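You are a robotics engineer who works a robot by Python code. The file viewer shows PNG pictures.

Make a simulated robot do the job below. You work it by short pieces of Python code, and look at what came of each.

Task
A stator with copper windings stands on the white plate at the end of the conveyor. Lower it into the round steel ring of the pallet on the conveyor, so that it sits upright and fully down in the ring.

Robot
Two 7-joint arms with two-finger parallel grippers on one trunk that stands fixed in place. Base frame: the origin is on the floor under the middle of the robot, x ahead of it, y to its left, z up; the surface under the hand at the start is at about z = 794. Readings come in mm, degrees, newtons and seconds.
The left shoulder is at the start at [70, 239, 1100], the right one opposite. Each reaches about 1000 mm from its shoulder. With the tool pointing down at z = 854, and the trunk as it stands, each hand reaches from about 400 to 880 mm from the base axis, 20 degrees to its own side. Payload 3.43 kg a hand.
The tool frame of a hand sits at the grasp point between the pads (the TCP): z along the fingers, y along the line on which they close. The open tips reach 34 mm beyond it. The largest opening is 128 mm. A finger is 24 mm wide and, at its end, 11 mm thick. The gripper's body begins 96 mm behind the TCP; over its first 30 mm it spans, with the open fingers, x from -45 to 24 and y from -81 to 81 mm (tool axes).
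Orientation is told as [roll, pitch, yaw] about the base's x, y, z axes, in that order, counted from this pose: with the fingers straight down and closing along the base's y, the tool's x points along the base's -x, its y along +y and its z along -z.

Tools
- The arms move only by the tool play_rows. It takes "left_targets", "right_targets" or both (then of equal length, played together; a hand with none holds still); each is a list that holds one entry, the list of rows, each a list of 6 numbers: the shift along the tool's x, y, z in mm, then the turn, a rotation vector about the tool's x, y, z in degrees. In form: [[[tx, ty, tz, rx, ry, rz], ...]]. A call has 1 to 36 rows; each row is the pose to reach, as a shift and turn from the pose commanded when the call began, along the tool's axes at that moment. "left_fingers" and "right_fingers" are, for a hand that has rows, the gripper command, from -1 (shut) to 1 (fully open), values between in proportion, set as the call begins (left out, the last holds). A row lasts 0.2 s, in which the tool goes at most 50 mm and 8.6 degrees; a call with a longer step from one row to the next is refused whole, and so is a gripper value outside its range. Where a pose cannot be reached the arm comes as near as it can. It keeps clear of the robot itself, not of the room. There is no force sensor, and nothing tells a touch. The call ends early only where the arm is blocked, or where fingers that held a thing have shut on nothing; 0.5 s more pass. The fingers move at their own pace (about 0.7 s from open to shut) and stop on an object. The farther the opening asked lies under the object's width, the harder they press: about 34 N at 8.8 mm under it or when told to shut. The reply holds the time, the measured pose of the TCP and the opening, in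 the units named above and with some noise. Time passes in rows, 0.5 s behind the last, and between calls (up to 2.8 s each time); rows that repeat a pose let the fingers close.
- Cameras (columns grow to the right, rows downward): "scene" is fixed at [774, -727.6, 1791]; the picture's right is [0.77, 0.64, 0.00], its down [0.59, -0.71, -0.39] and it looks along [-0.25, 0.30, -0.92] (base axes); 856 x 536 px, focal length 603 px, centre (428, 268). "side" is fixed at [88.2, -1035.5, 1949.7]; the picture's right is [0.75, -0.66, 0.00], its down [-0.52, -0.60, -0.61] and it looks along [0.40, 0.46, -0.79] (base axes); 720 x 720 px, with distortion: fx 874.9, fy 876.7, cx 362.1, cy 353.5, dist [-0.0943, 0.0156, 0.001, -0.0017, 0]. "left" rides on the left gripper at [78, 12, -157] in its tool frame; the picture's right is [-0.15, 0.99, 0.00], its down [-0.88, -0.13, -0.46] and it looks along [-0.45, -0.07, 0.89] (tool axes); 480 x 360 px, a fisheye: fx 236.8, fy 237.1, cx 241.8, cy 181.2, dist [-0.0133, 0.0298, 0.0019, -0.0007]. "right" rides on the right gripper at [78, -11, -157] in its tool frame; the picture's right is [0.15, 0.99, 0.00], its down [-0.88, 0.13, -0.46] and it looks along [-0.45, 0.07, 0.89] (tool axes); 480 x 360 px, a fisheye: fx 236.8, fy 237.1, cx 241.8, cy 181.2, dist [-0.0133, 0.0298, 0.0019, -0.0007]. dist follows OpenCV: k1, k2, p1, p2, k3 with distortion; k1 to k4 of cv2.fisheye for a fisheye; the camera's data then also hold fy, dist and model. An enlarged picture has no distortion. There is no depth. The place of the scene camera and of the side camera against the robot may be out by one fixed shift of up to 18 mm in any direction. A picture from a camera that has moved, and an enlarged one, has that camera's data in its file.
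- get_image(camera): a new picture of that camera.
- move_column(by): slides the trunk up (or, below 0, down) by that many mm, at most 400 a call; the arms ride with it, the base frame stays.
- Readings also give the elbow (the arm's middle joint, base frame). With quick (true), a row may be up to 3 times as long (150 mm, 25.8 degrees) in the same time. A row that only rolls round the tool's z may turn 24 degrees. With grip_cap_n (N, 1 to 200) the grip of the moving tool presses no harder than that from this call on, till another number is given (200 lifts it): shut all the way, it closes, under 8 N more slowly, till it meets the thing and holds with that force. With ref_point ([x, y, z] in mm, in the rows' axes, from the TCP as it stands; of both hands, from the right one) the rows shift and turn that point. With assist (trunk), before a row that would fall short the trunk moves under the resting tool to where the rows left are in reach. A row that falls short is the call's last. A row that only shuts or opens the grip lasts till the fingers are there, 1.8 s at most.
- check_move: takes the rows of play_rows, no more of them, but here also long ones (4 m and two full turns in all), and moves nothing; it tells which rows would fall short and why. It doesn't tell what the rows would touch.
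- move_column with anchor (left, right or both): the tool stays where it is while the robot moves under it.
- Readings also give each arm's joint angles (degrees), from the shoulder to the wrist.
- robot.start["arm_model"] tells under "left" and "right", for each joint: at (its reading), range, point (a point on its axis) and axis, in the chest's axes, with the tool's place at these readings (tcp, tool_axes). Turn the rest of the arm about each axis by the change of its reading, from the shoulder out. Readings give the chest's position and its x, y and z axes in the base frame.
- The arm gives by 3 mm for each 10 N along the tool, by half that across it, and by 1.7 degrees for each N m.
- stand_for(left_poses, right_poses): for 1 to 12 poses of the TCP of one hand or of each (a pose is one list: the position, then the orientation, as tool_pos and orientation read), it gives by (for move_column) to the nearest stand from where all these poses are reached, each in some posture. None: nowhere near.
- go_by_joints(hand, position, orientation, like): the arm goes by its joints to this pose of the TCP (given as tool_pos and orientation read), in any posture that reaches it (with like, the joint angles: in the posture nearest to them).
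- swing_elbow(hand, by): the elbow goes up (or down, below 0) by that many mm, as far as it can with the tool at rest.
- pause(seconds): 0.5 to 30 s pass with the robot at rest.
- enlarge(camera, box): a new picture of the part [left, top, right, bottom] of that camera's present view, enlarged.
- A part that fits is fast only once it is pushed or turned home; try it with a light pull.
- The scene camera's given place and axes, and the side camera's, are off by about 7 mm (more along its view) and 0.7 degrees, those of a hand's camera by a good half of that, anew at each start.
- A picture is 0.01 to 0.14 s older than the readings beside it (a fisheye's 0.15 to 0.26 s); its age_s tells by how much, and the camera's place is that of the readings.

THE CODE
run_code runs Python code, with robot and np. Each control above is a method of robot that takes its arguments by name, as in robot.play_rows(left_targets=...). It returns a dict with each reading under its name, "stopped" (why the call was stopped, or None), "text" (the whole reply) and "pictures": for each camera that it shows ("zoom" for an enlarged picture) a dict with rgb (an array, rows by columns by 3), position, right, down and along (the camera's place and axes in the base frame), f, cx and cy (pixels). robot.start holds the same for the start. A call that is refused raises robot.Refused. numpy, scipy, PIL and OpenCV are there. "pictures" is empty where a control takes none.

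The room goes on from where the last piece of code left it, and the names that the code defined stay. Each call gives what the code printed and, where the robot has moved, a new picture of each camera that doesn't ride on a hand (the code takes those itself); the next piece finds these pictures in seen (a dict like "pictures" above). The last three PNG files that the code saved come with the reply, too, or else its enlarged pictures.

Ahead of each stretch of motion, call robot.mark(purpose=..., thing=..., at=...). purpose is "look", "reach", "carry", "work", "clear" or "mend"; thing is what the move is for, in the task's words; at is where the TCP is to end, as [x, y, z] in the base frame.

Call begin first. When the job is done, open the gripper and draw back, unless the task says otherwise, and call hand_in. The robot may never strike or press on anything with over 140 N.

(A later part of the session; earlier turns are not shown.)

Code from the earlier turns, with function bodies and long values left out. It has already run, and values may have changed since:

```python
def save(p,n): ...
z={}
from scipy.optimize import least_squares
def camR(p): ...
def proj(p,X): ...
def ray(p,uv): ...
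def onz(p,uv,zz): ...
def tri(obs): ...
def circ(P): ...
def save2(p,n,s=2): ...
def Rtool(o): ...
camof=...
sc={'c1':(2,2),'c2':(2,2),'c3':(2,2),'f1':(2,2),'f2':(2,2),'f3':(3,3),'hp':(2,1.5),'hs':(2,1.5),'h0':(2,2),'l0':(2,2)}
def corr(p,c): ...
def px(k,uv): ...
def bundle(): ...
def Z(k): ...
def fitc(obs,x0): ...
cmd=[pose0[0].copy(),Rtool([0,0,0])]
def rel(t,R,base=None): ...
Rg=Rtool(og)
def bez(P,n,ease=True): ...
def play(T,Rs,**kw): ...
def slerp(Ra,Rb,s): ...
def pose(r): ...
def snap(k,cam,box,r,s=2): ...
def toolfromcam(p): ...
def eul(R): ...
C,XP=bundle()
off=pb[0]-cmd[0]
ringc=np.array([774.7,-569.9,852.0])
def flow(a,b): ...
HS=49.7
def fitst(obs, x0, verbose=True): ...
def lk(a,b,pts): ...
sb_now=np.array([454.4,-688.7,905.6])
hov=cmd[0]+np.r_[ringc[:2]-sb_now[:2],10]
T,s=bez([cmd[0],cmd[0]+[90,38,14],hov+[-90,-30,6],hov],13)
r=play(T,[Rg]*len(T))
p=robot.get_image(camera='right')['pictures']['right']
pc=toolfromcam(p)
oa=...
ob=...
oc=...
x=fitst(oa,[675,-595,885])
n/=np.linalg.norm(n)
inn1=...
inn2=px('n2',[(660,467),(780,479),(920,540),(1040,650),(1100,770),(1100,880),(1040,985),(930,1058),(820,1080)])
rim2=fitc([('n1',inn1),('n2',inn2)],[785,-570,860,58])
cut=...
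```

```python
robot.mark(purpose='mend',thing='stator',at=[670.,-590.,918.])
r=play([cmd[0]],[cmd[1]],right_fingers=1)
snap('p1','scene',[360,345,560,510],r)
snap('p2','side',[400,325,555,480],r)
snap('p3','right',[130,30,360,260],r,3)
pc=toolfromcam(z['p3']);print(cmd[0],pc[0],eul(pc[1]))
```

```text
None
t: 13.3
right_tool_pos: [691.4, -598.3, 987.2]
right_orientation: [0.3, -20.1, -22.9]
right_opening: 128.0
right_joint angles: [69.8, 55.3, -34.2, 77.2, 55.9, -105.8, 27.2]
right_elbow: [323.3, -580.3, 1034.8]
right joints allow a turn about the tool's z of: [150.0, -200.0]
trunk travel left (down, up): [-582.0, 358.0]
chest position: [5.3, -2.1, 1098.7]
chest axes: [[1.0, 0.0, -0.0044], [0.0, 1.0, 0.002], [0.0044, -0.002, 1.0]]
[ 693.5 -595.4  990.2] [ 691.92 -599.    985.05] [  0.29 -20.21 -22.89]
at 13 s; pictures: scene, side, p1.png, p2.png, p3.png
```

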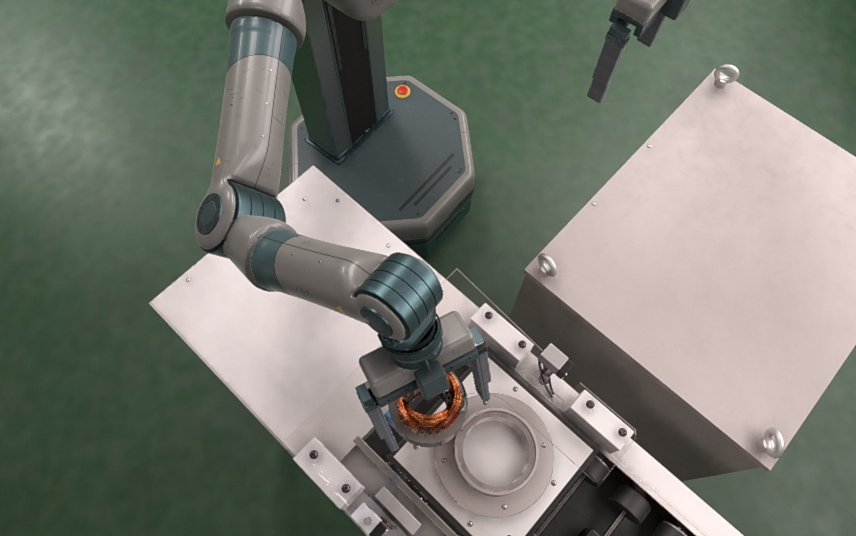

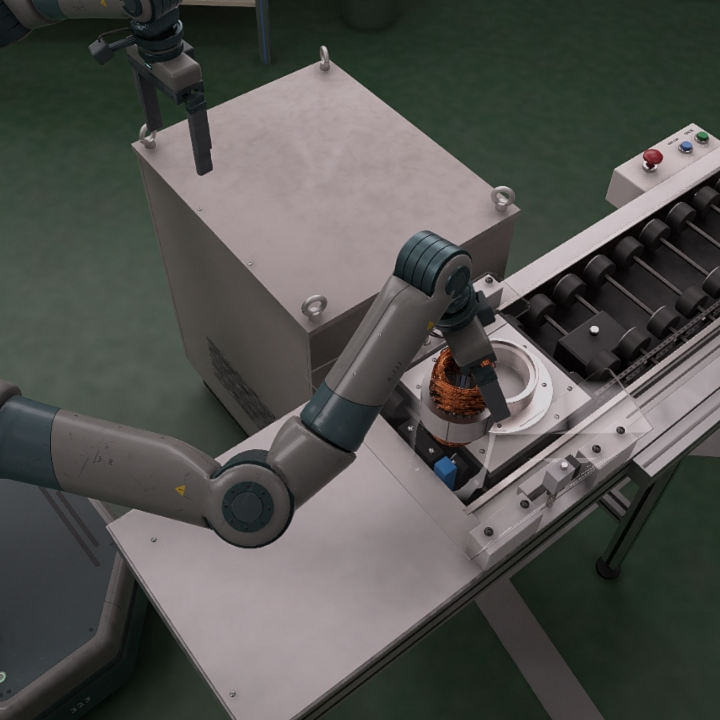

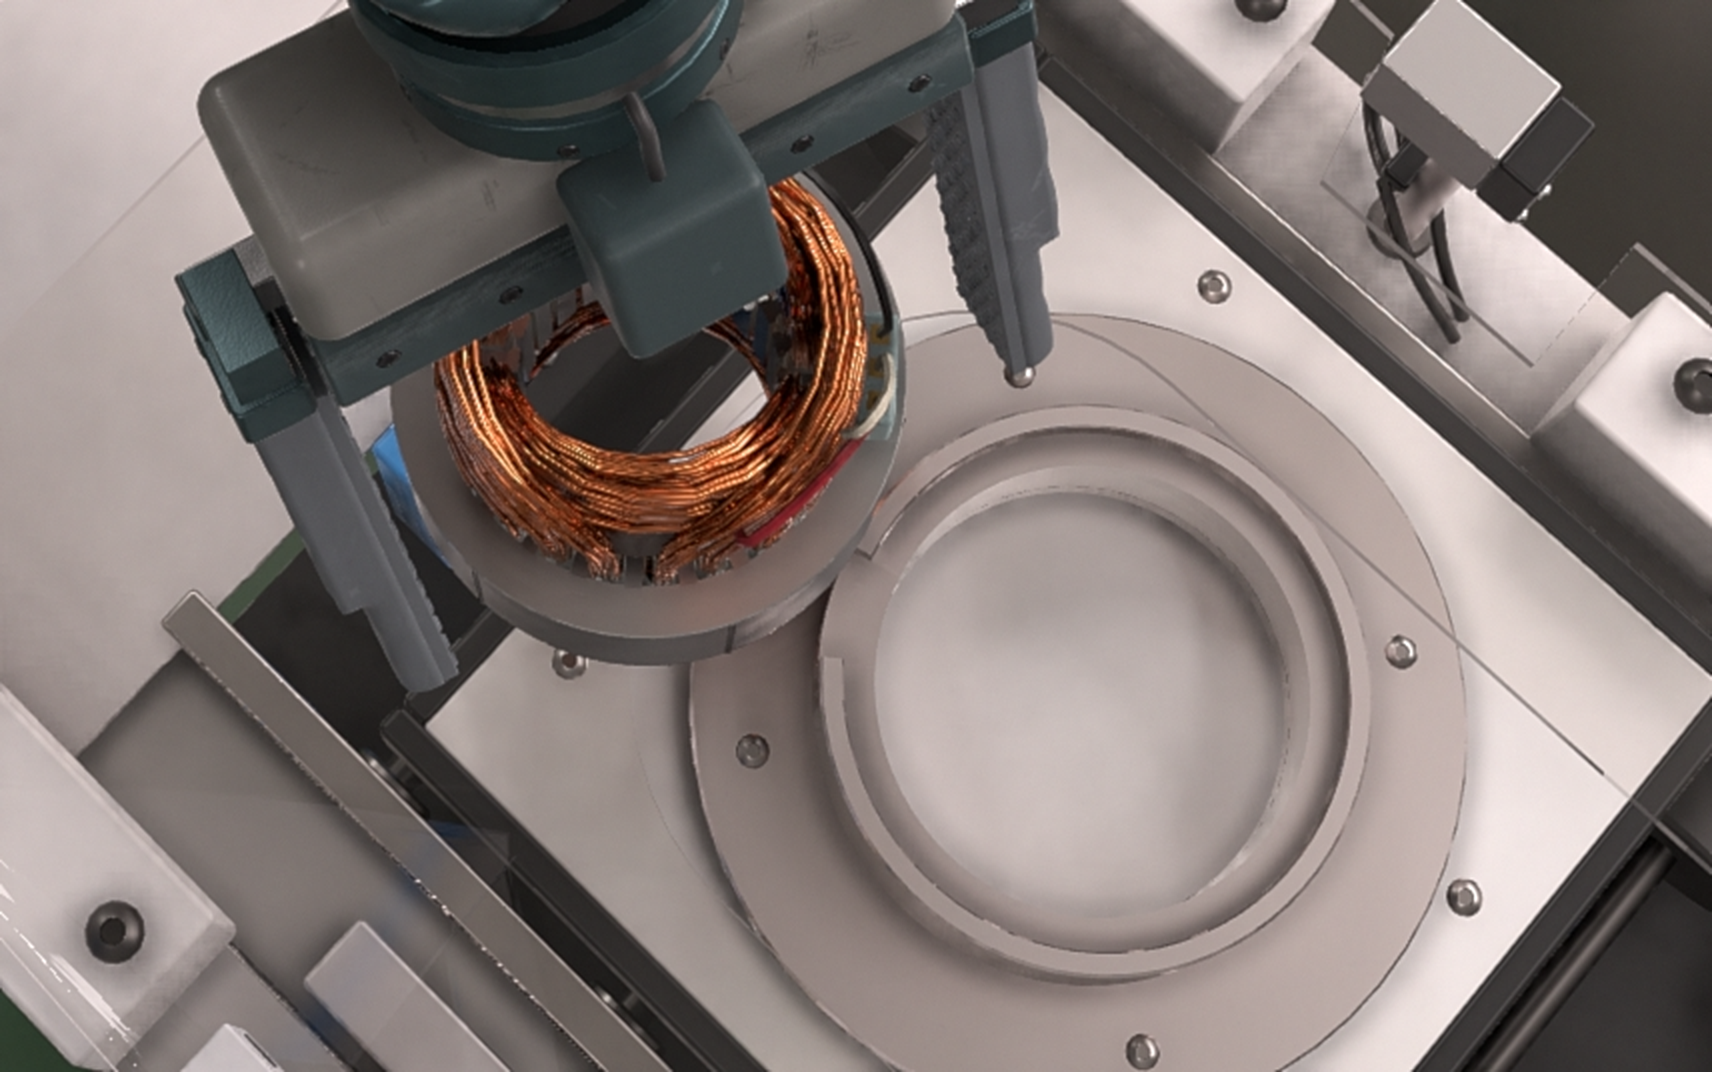

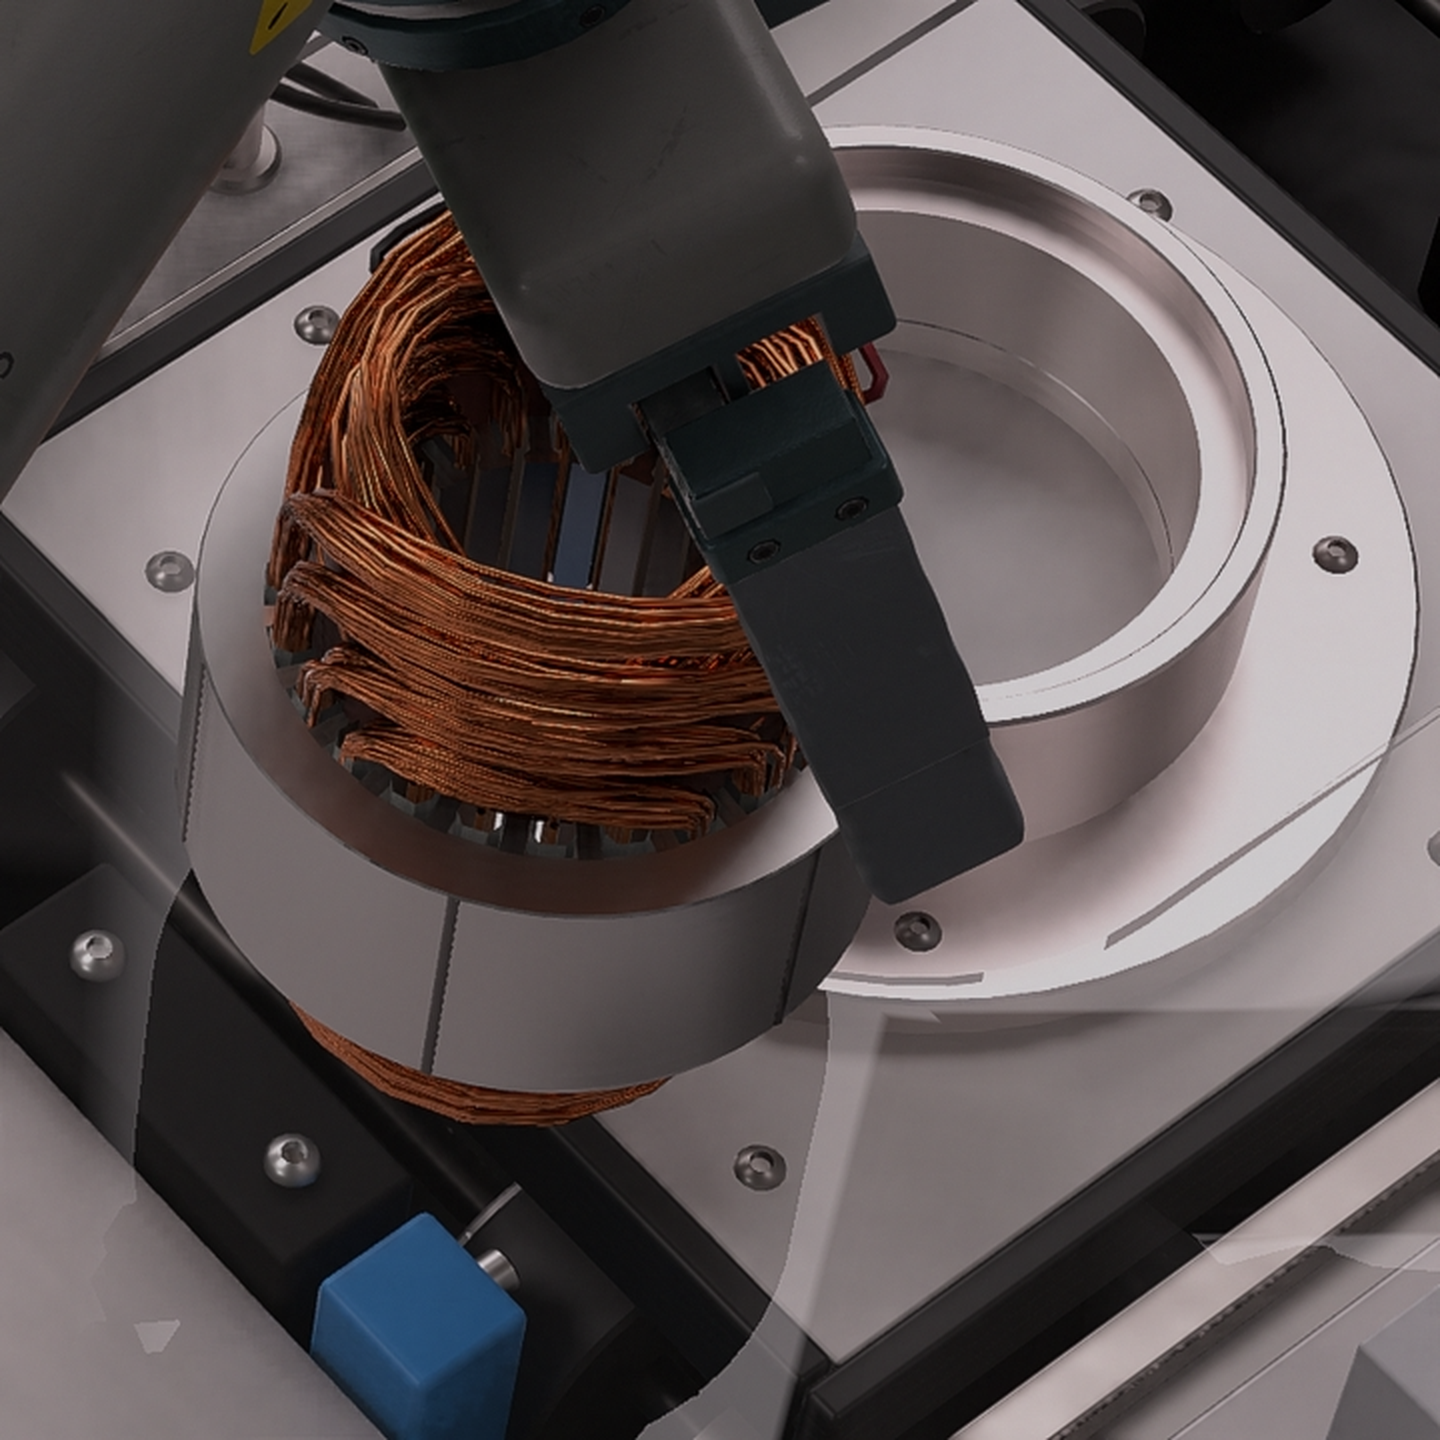

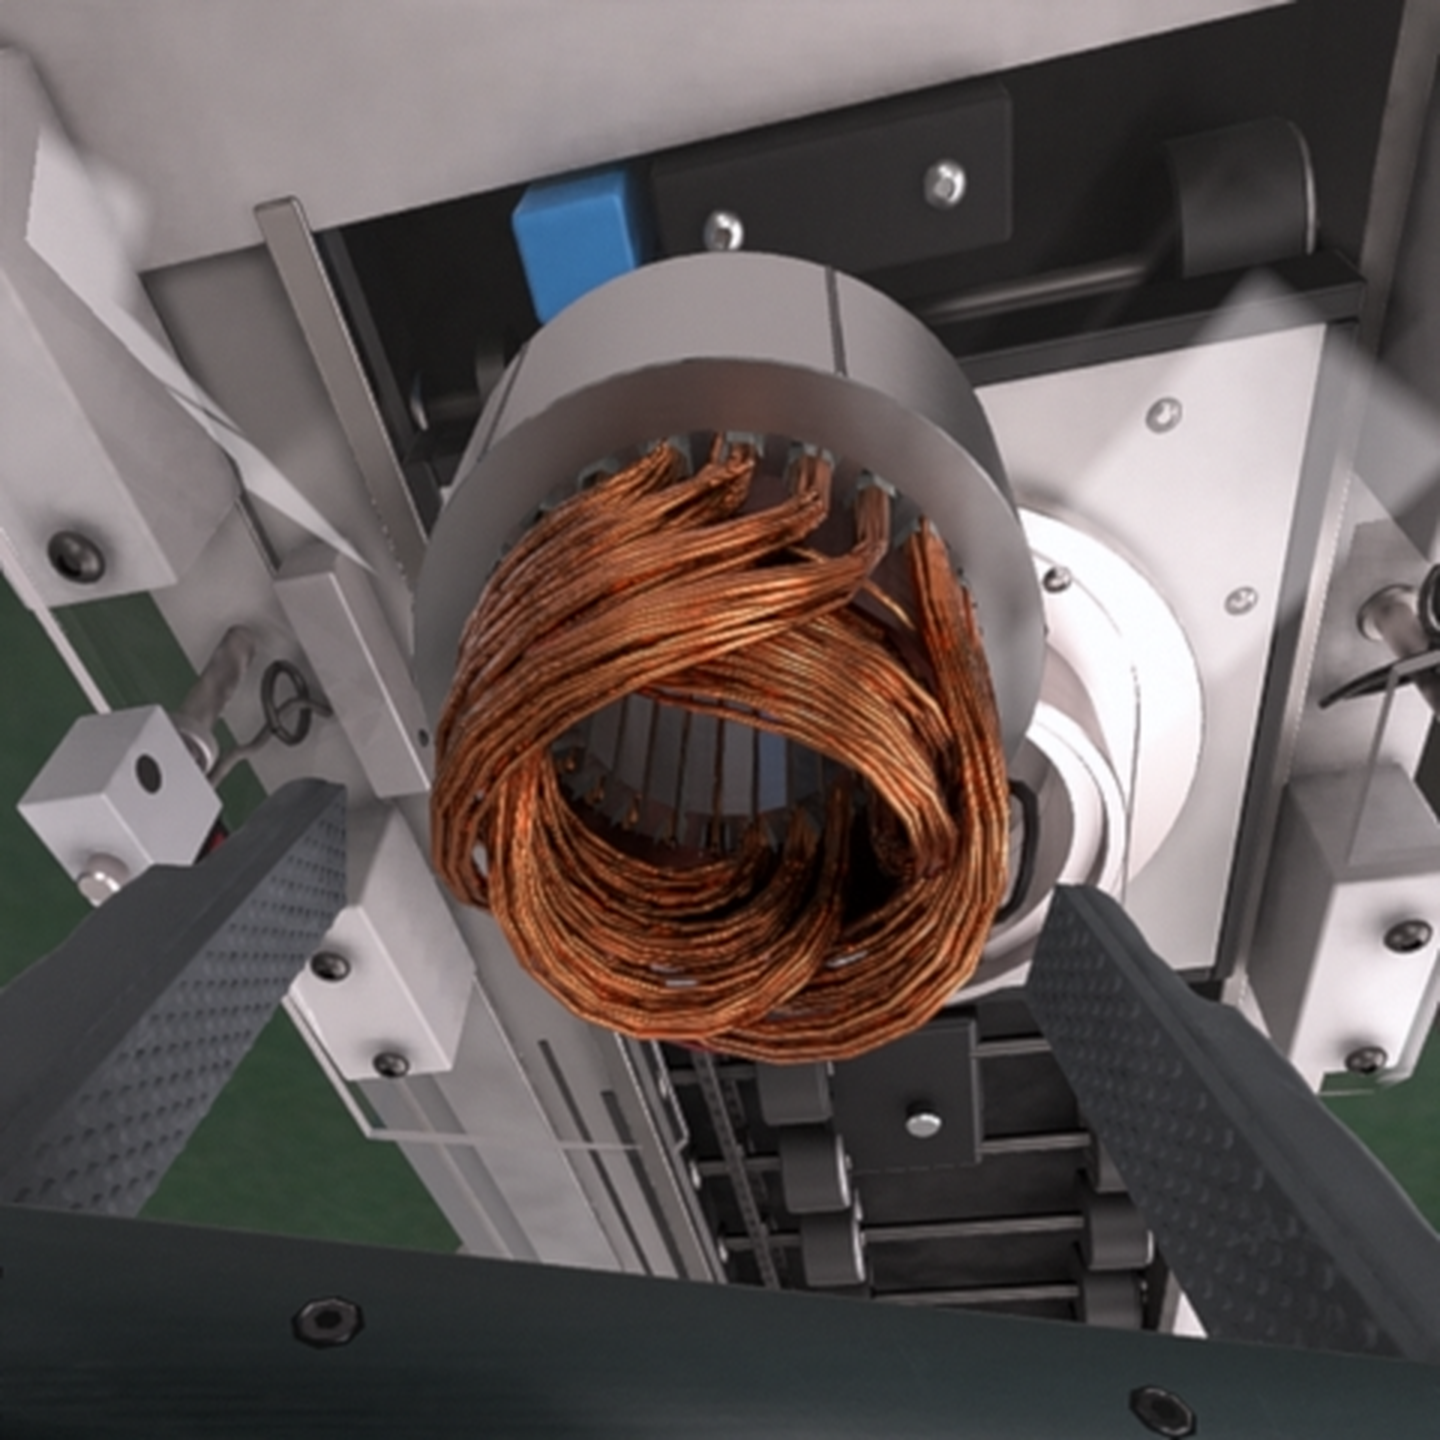

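```python
oa=[('p1',HS,[(390,400),(400,460),(432,520),(476,570),(550,618),(640,637),(735,625),(810,578),(870,505),(903,410)]),
('p1',0,[(480,595),(520,630),(580,656),(650,665),(728,651),(780,628)]),
('p2',HS,[(300,392),(245,450),(208,520),(196,590),(204,665),(245,760),(335,843),(453,895),(580,915),(700,901),(818,848)]),
('p2',0,[(186,842),(220,922),(290,1002),(360,1047),(426,1073),(530,1091),(620,1086),(700,1064),(778,1023),(835,972)])]
ob=[('p3',HS,[(435,738),(415,660),(418,580),(445,510),(480,463),(550,403),(640,366),(730,358),(840,375),(930,425),(1005,510),(1044,620),(1035,710)]),
('p3',0,[(527,343),(590,288),(660,259),(740,251),(829,266),(900,305),(960,370)])]
xs=fitst(oa,[675,-595,885]);fitst(ob,[675,-595,885])
inn1=px('p1',[(843,659),(853,760),(905,860),(1000,932),(1110,951),(1220,921),(1315,832),(1351,700),(1330,580),(1265,487),(1180,440),(1090,427),(985,453),(910,510)])
inn2=px('p2',[(850,145),(960,154),(1090,209),(1200,310),(1252,415),(1255,510),(1200,615),(1100,678),(1000,700)])
rim2=fitc([('p1',inn1),('p2',inn2)],[785,-570,860,58]);print(rim2)
for nm,a,b in[('P',(752,750),(918,931)),('R',(1142,1052),(1335,554)),('M',(569,660),(759,1167)),('O',(1214,286),(317,324))]:
    X,e=tri([(Z('p1'),px('p1',a)),(Z('p2'),px('p2',b))]);print(nm,X-XP[nm],e[0])
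def pnp(k,pts):
    def res(c): 
        p=corr(Z(k),c);return np.r_[np.ravel([proj(p,X)[0]-px(k,uv) for X,uv in pts])/0.5,c[:3]/2,c[3:]/0.2]
    s=least_squares(res,np.zeros(6));print(s.x,s.fun[:-6]*.5);p=corr(z[k],s.x);t,R=toolfromcam(p);print('tool',t,eul(R));return t,R
pp=pnp('p3',[(XP['K'],(723,230)),(XP['L'],(944,183)),(XP['H'],(76,556)),(XP['I'],(329,966)),(XP['J'],(391,1065)),(XP['E'],(1409,935)),(XP['F'],(1366,1060))])
d=onz(Z('p1'),px('p1',[(476,570),(735,625),(900,318),(893,438)]),935)[:,:2]-xs[:2];print(np.degrees(np.arctan2(d[:,1],d[:,0])))
```

```text
bottom [ 675.64 -592.12  884.65] tilt deg [-0.23  0.22] rms 0.33452532797529994
bottom [ 674.17 -592.17  882.09] tilt deg [0.63 0.15] rms 0.225777146416734
(array([ 791.1 , -570.42,  858.43,   58.29]), np.float64(0.9098084332555715))
P [16.46 -0.88 -0.38] 0.03127978265289595
R [16.51 -0.94 -0.67] 0.10945488177578887
M [16.24 -0.86 -0.15] 0.09809385332114286
O [16.21 -1.14  0.33] 0.17579631267517817
[-0.2   2.25  0.26 -0.02 -0.1  -0.07] [-0.12  0.45  0.23 -0.29 -0.17  0.28 -0.   -0.34 -0.07 -0.3  -0.16  0.12
  0.29  0.01]
tool [ 693.58 -599.27  986.47] [  0.41 -20.17 -22.91]
[-91.09 -31.37  51.02  24.09]
at 13 s; pictures: none, as the robot has not moved
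```

```python
ringc=np.array([791.05,-570.85,852.0])
cmd[0]=pp[0].copy();cmd[1]=Rtool([0.35,-20.17,-22.9])
g2=np.array([675.55,-592.05,905.])-Rg[:,2]*11.7;print(g2)
d2=ringc-np.array([675.55,-592.05,884.65])
print(robot.check_move(right_targets=[[rel(t,Rg) for t in [g2,g2+[0,0,35],g2+d2+[0,0,85],g2+d2+[0,0,10]]]])['text'])
robot.mark(purpose='mend',thing='stator',at=[float(v) for v in g2])
T,s=bez([cmd[0],g2],7)
r=play(T,slerp(cmd[1],Rg,s/0.5))
snap('q1','scene',[360,345,560,510],r)
snap('q2','side',[400,325,555,480],r)
snap('q3','right',[130,30,360,260],r,3)
pc=toolfromcam(z['q3']);print(cmd[0],pc[0],eul(pc[1]))
```

```text
[ 671.84 -590.55  915.99]
every row is in reach
None
t: 15.0
right_tool_pos: [669.8, -590.5, 916.9]
right_orientation: [0.3, -20.1, -22.0]
right_opening: 128.0
right_joint angles: [58.1, 59.0, -32.0, 85.2, 58.0, -99.9, 31.2]
right_elbow: [282.3, -597.5, 998.6]
right joints allow a turn about the tool's z of: [150.0, -210.0]
trunk travel left (down, up): [-582.0, 358.0]
chest position: [5.1, -2.2, 1098.7]
chest axes: [[1.0, 0.0, -0.0043], [0.0, 1.0, 0.002], [0.0043, -0.002, 1.0]]
[ 671.84 -590.55  915.99] [ 670.13 -589.44  915.23] [  0.22 -20.03 -21.78]
at 15 s; pictures: scene, side, q1.png, q2.png, q3.png
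```

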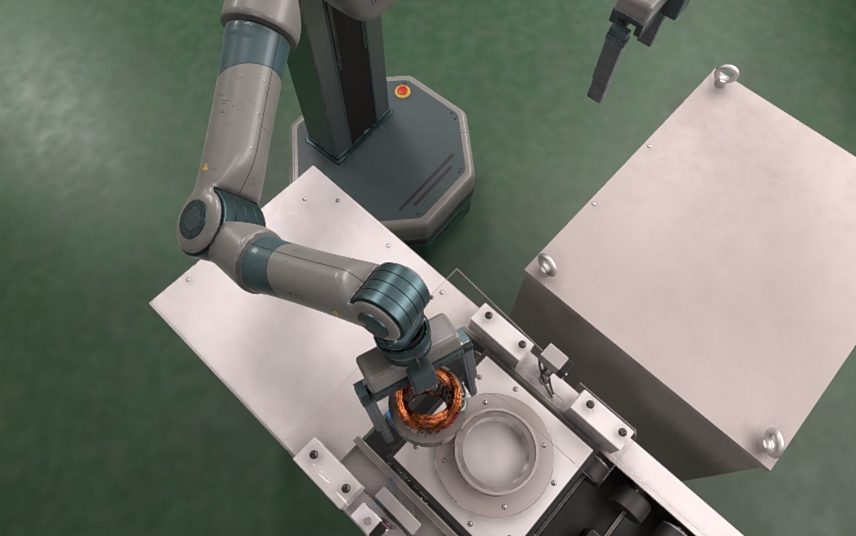

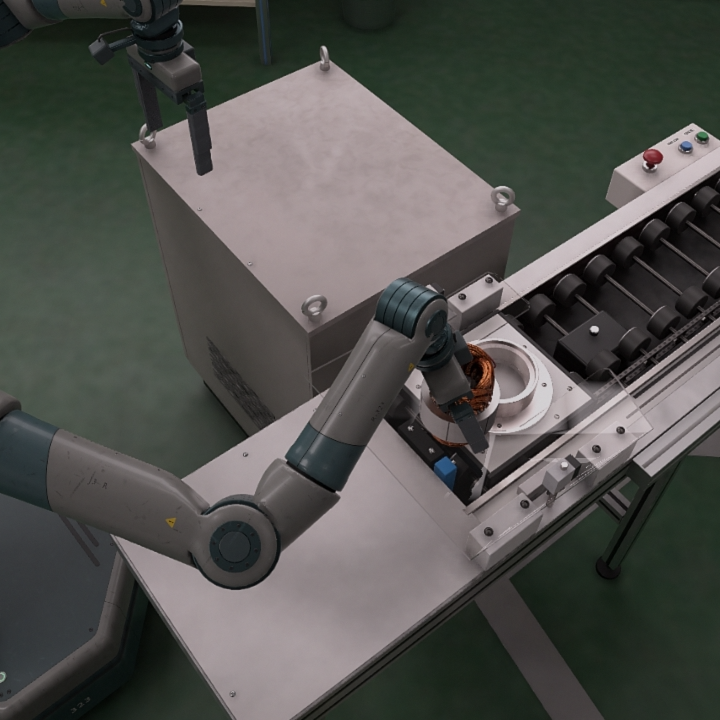

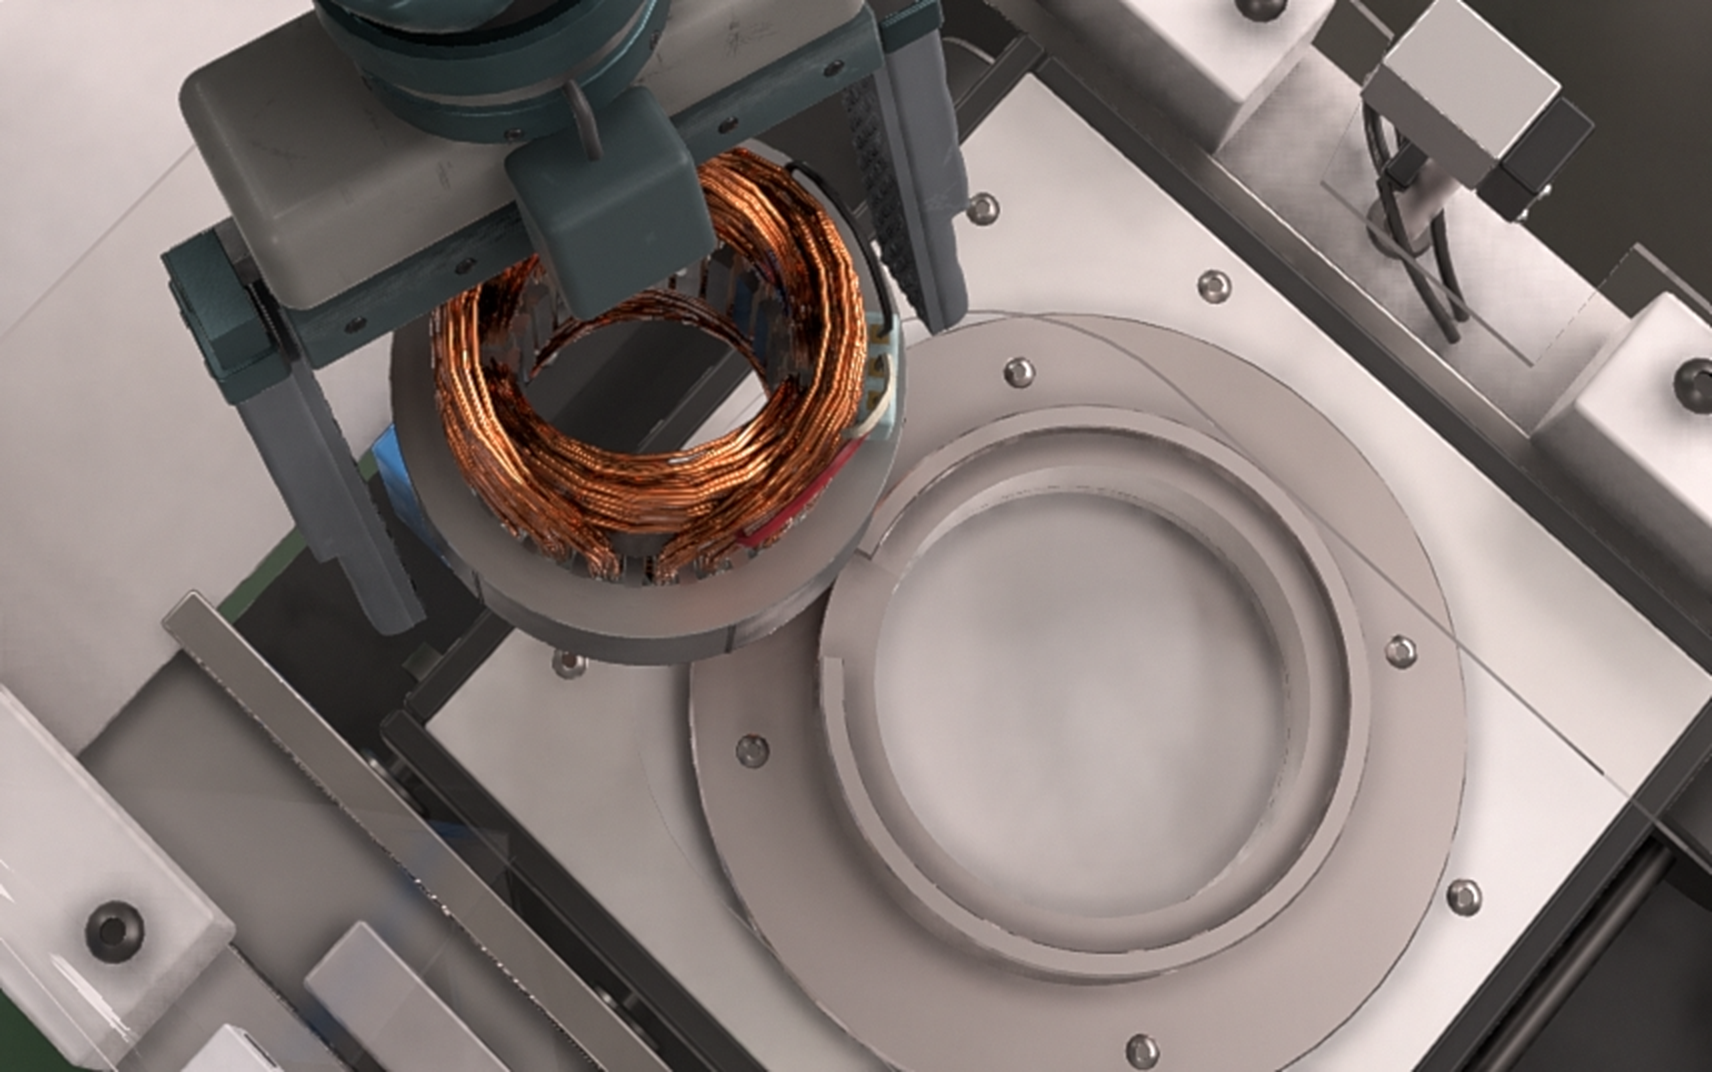

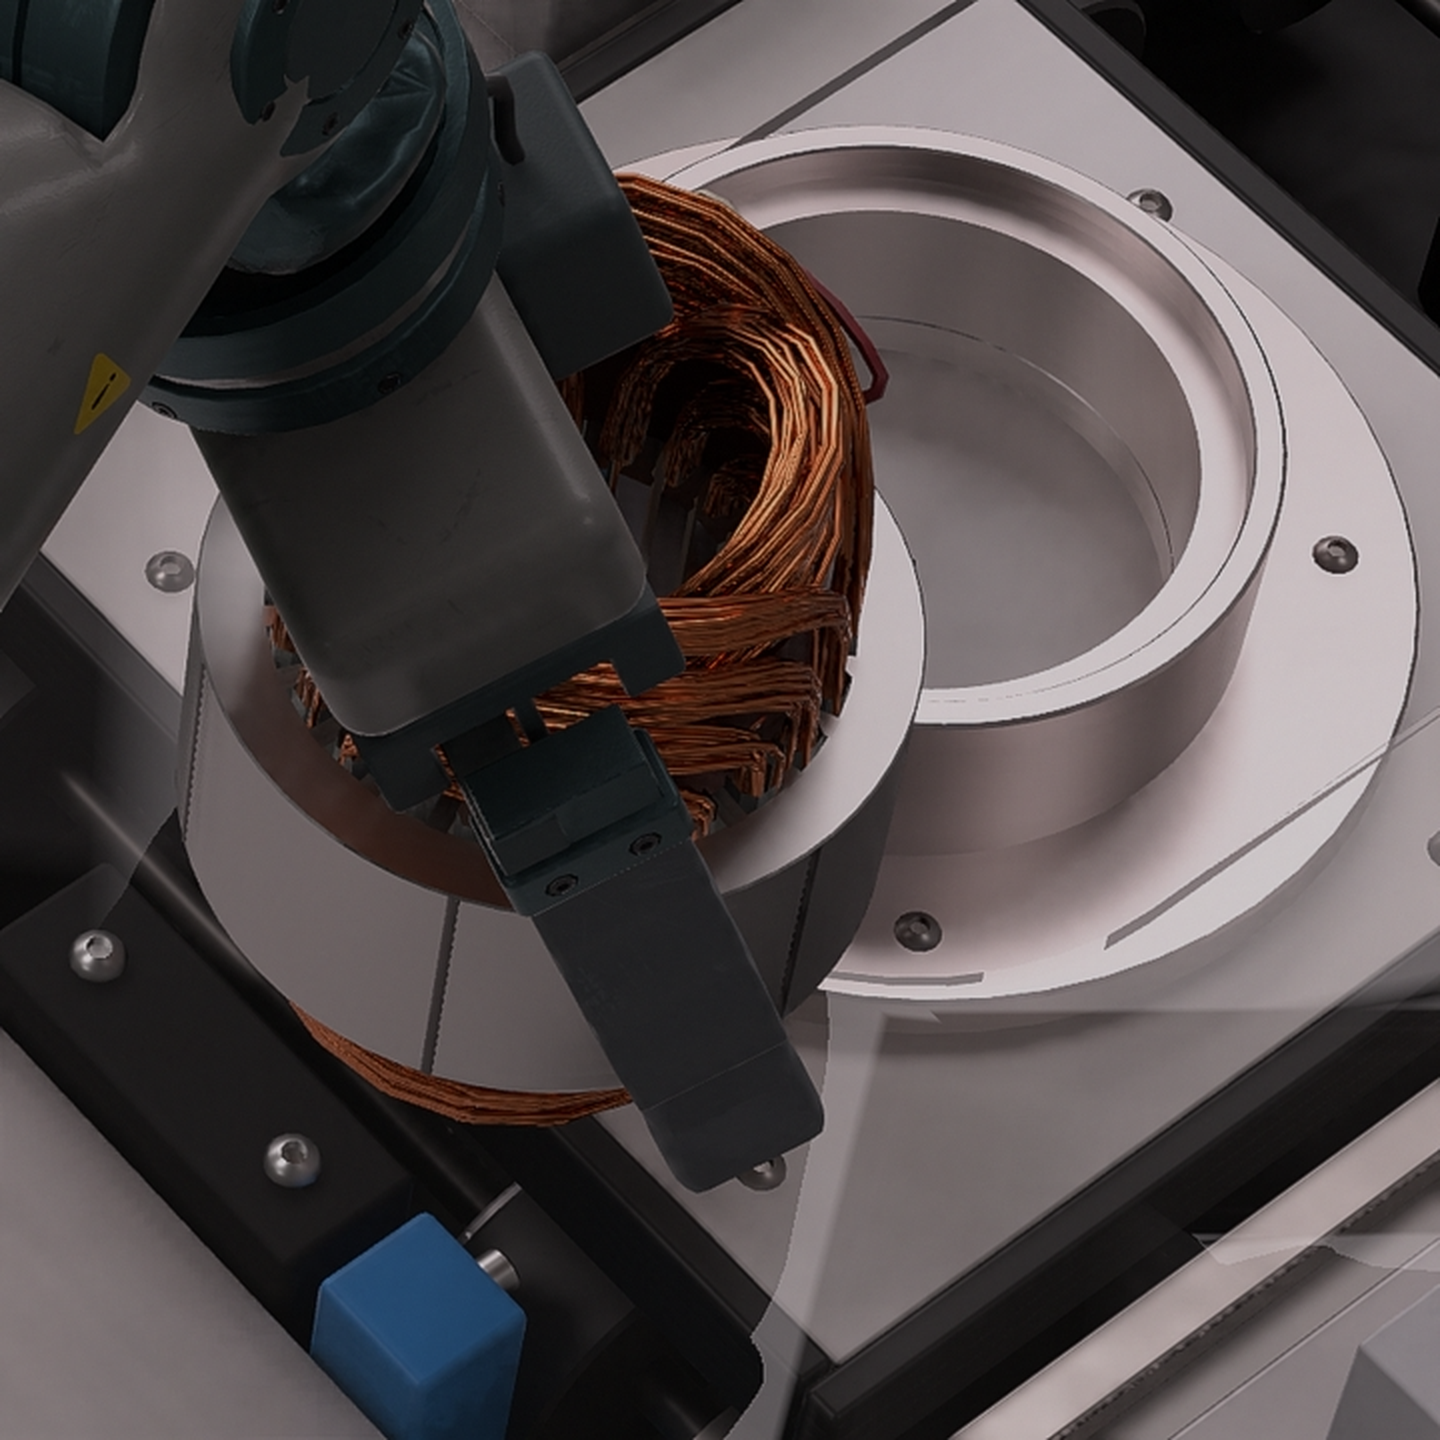

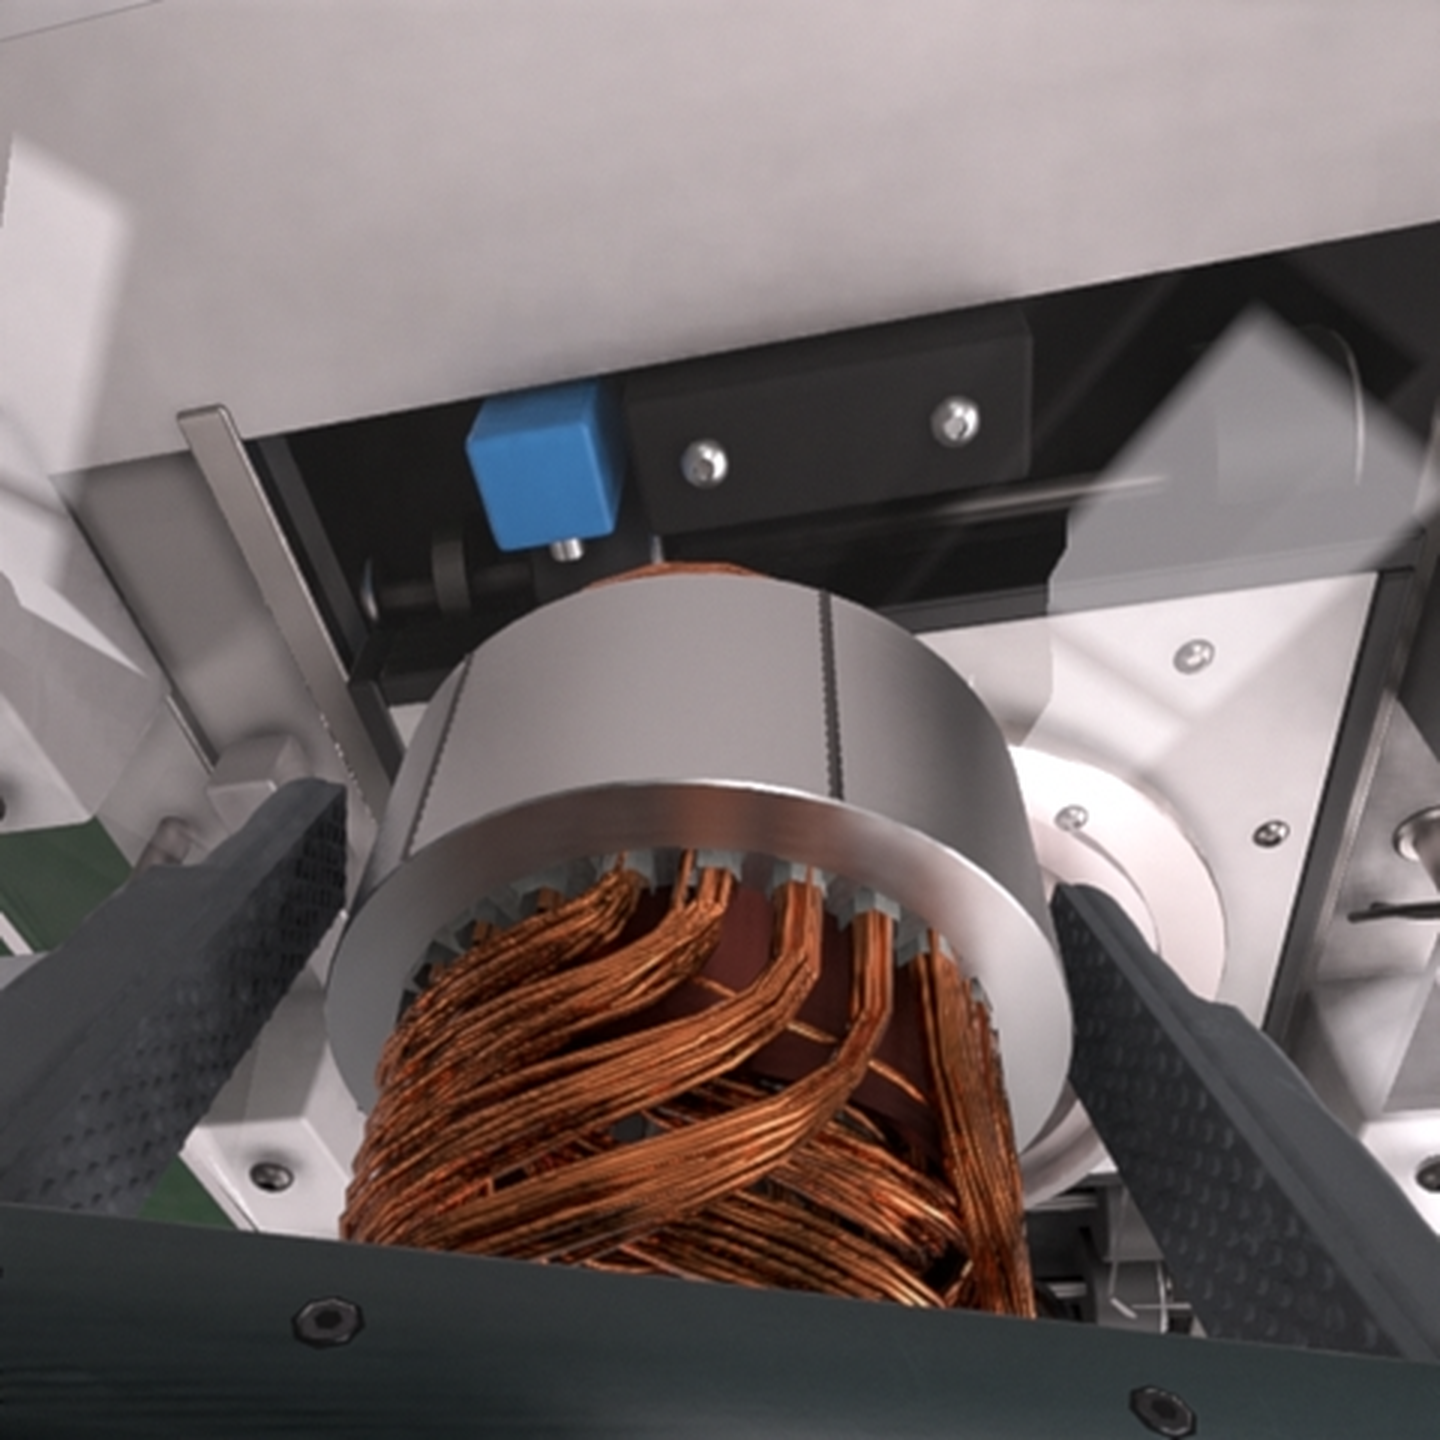

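```python
robot.mark(purpose='mend',thing='stator',at=[float(v) for v in g2])
r=play([cmd[0]],[Rg],right_fingers=-1)
HB=[140,70,350,280]
z['t0']=robot.enlarge(camera='right',box=HB)['pictures']['zoom'];camof['t0']='right';sc['t0']=(2,2)
robot.mark(purpose='carry',thing='stator',at=[float(v) for v in g2+d2+[0,0,15]])
T,s=bez([cmd[0],cmd[0]+[0,0,28]],7)
r=play(T,[Rg]*7)
save2(z['t0'],'t0.png')
snap('t2','side',[400,315,555,470],r)
snap('t3','right',HB,r,2)
pc=toolfromcam(z['t3']);print(cmd[0],pc[0],eul(pc[1]))
```

```text
None
t: 16.0
right_tool_pos: [669.6, -590.4, 916.6]
right_orientation: [0.3, -20.1, -22.0]
right_opening: 111.3
right_joint angles: [58.1, 58.9, -31.9, 85.2, 58.0, -99.9, 31.2]
right_elbow: [285.2, -593.8, 995.7]
right joints allow a turn about the tool's z of: [150.0, -210.0]
trunk travel left (down, up): [-582.0, 358.0]
chest position: [4.9, -2.2, 1098.7]
chest axes: [[1.0, -0.0001, -0.0041], [0.0001, 1.0, 0.0021], [0.0041, -0.0021, 1.0]]
None
t: 18.0
right_tool_pos: [670.0, -591.2, 943.4]
right_orientation: [0.2, -19.6, -21.9]
right_opening: 111.0
right_joint angles: [61.7, 58.4, -31.9, 84.7, 58.3, -103.6, 30.6]
right_elbow: [294.7, -599.6, 1011.1]
right joints allow a turn about the tool's z of: [150.0, -210.0]
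trunk travel left (down, up): [-582.0, 358.0]
chest position: [7.1, -4.2, 1098.7]
chest axes: [[1.0, 0.0, -0.0071], [0.0, 1.0, 0.0045], [0.0071, -0.0045, 1.0]]
[ 671.84 -590.55  943.99] [ 671.15 -591.44  942.46] [  0.3  -19.67 -21.86]
at 18 s; pictures: scene, side, t0.png, t2.png, t3.png
```

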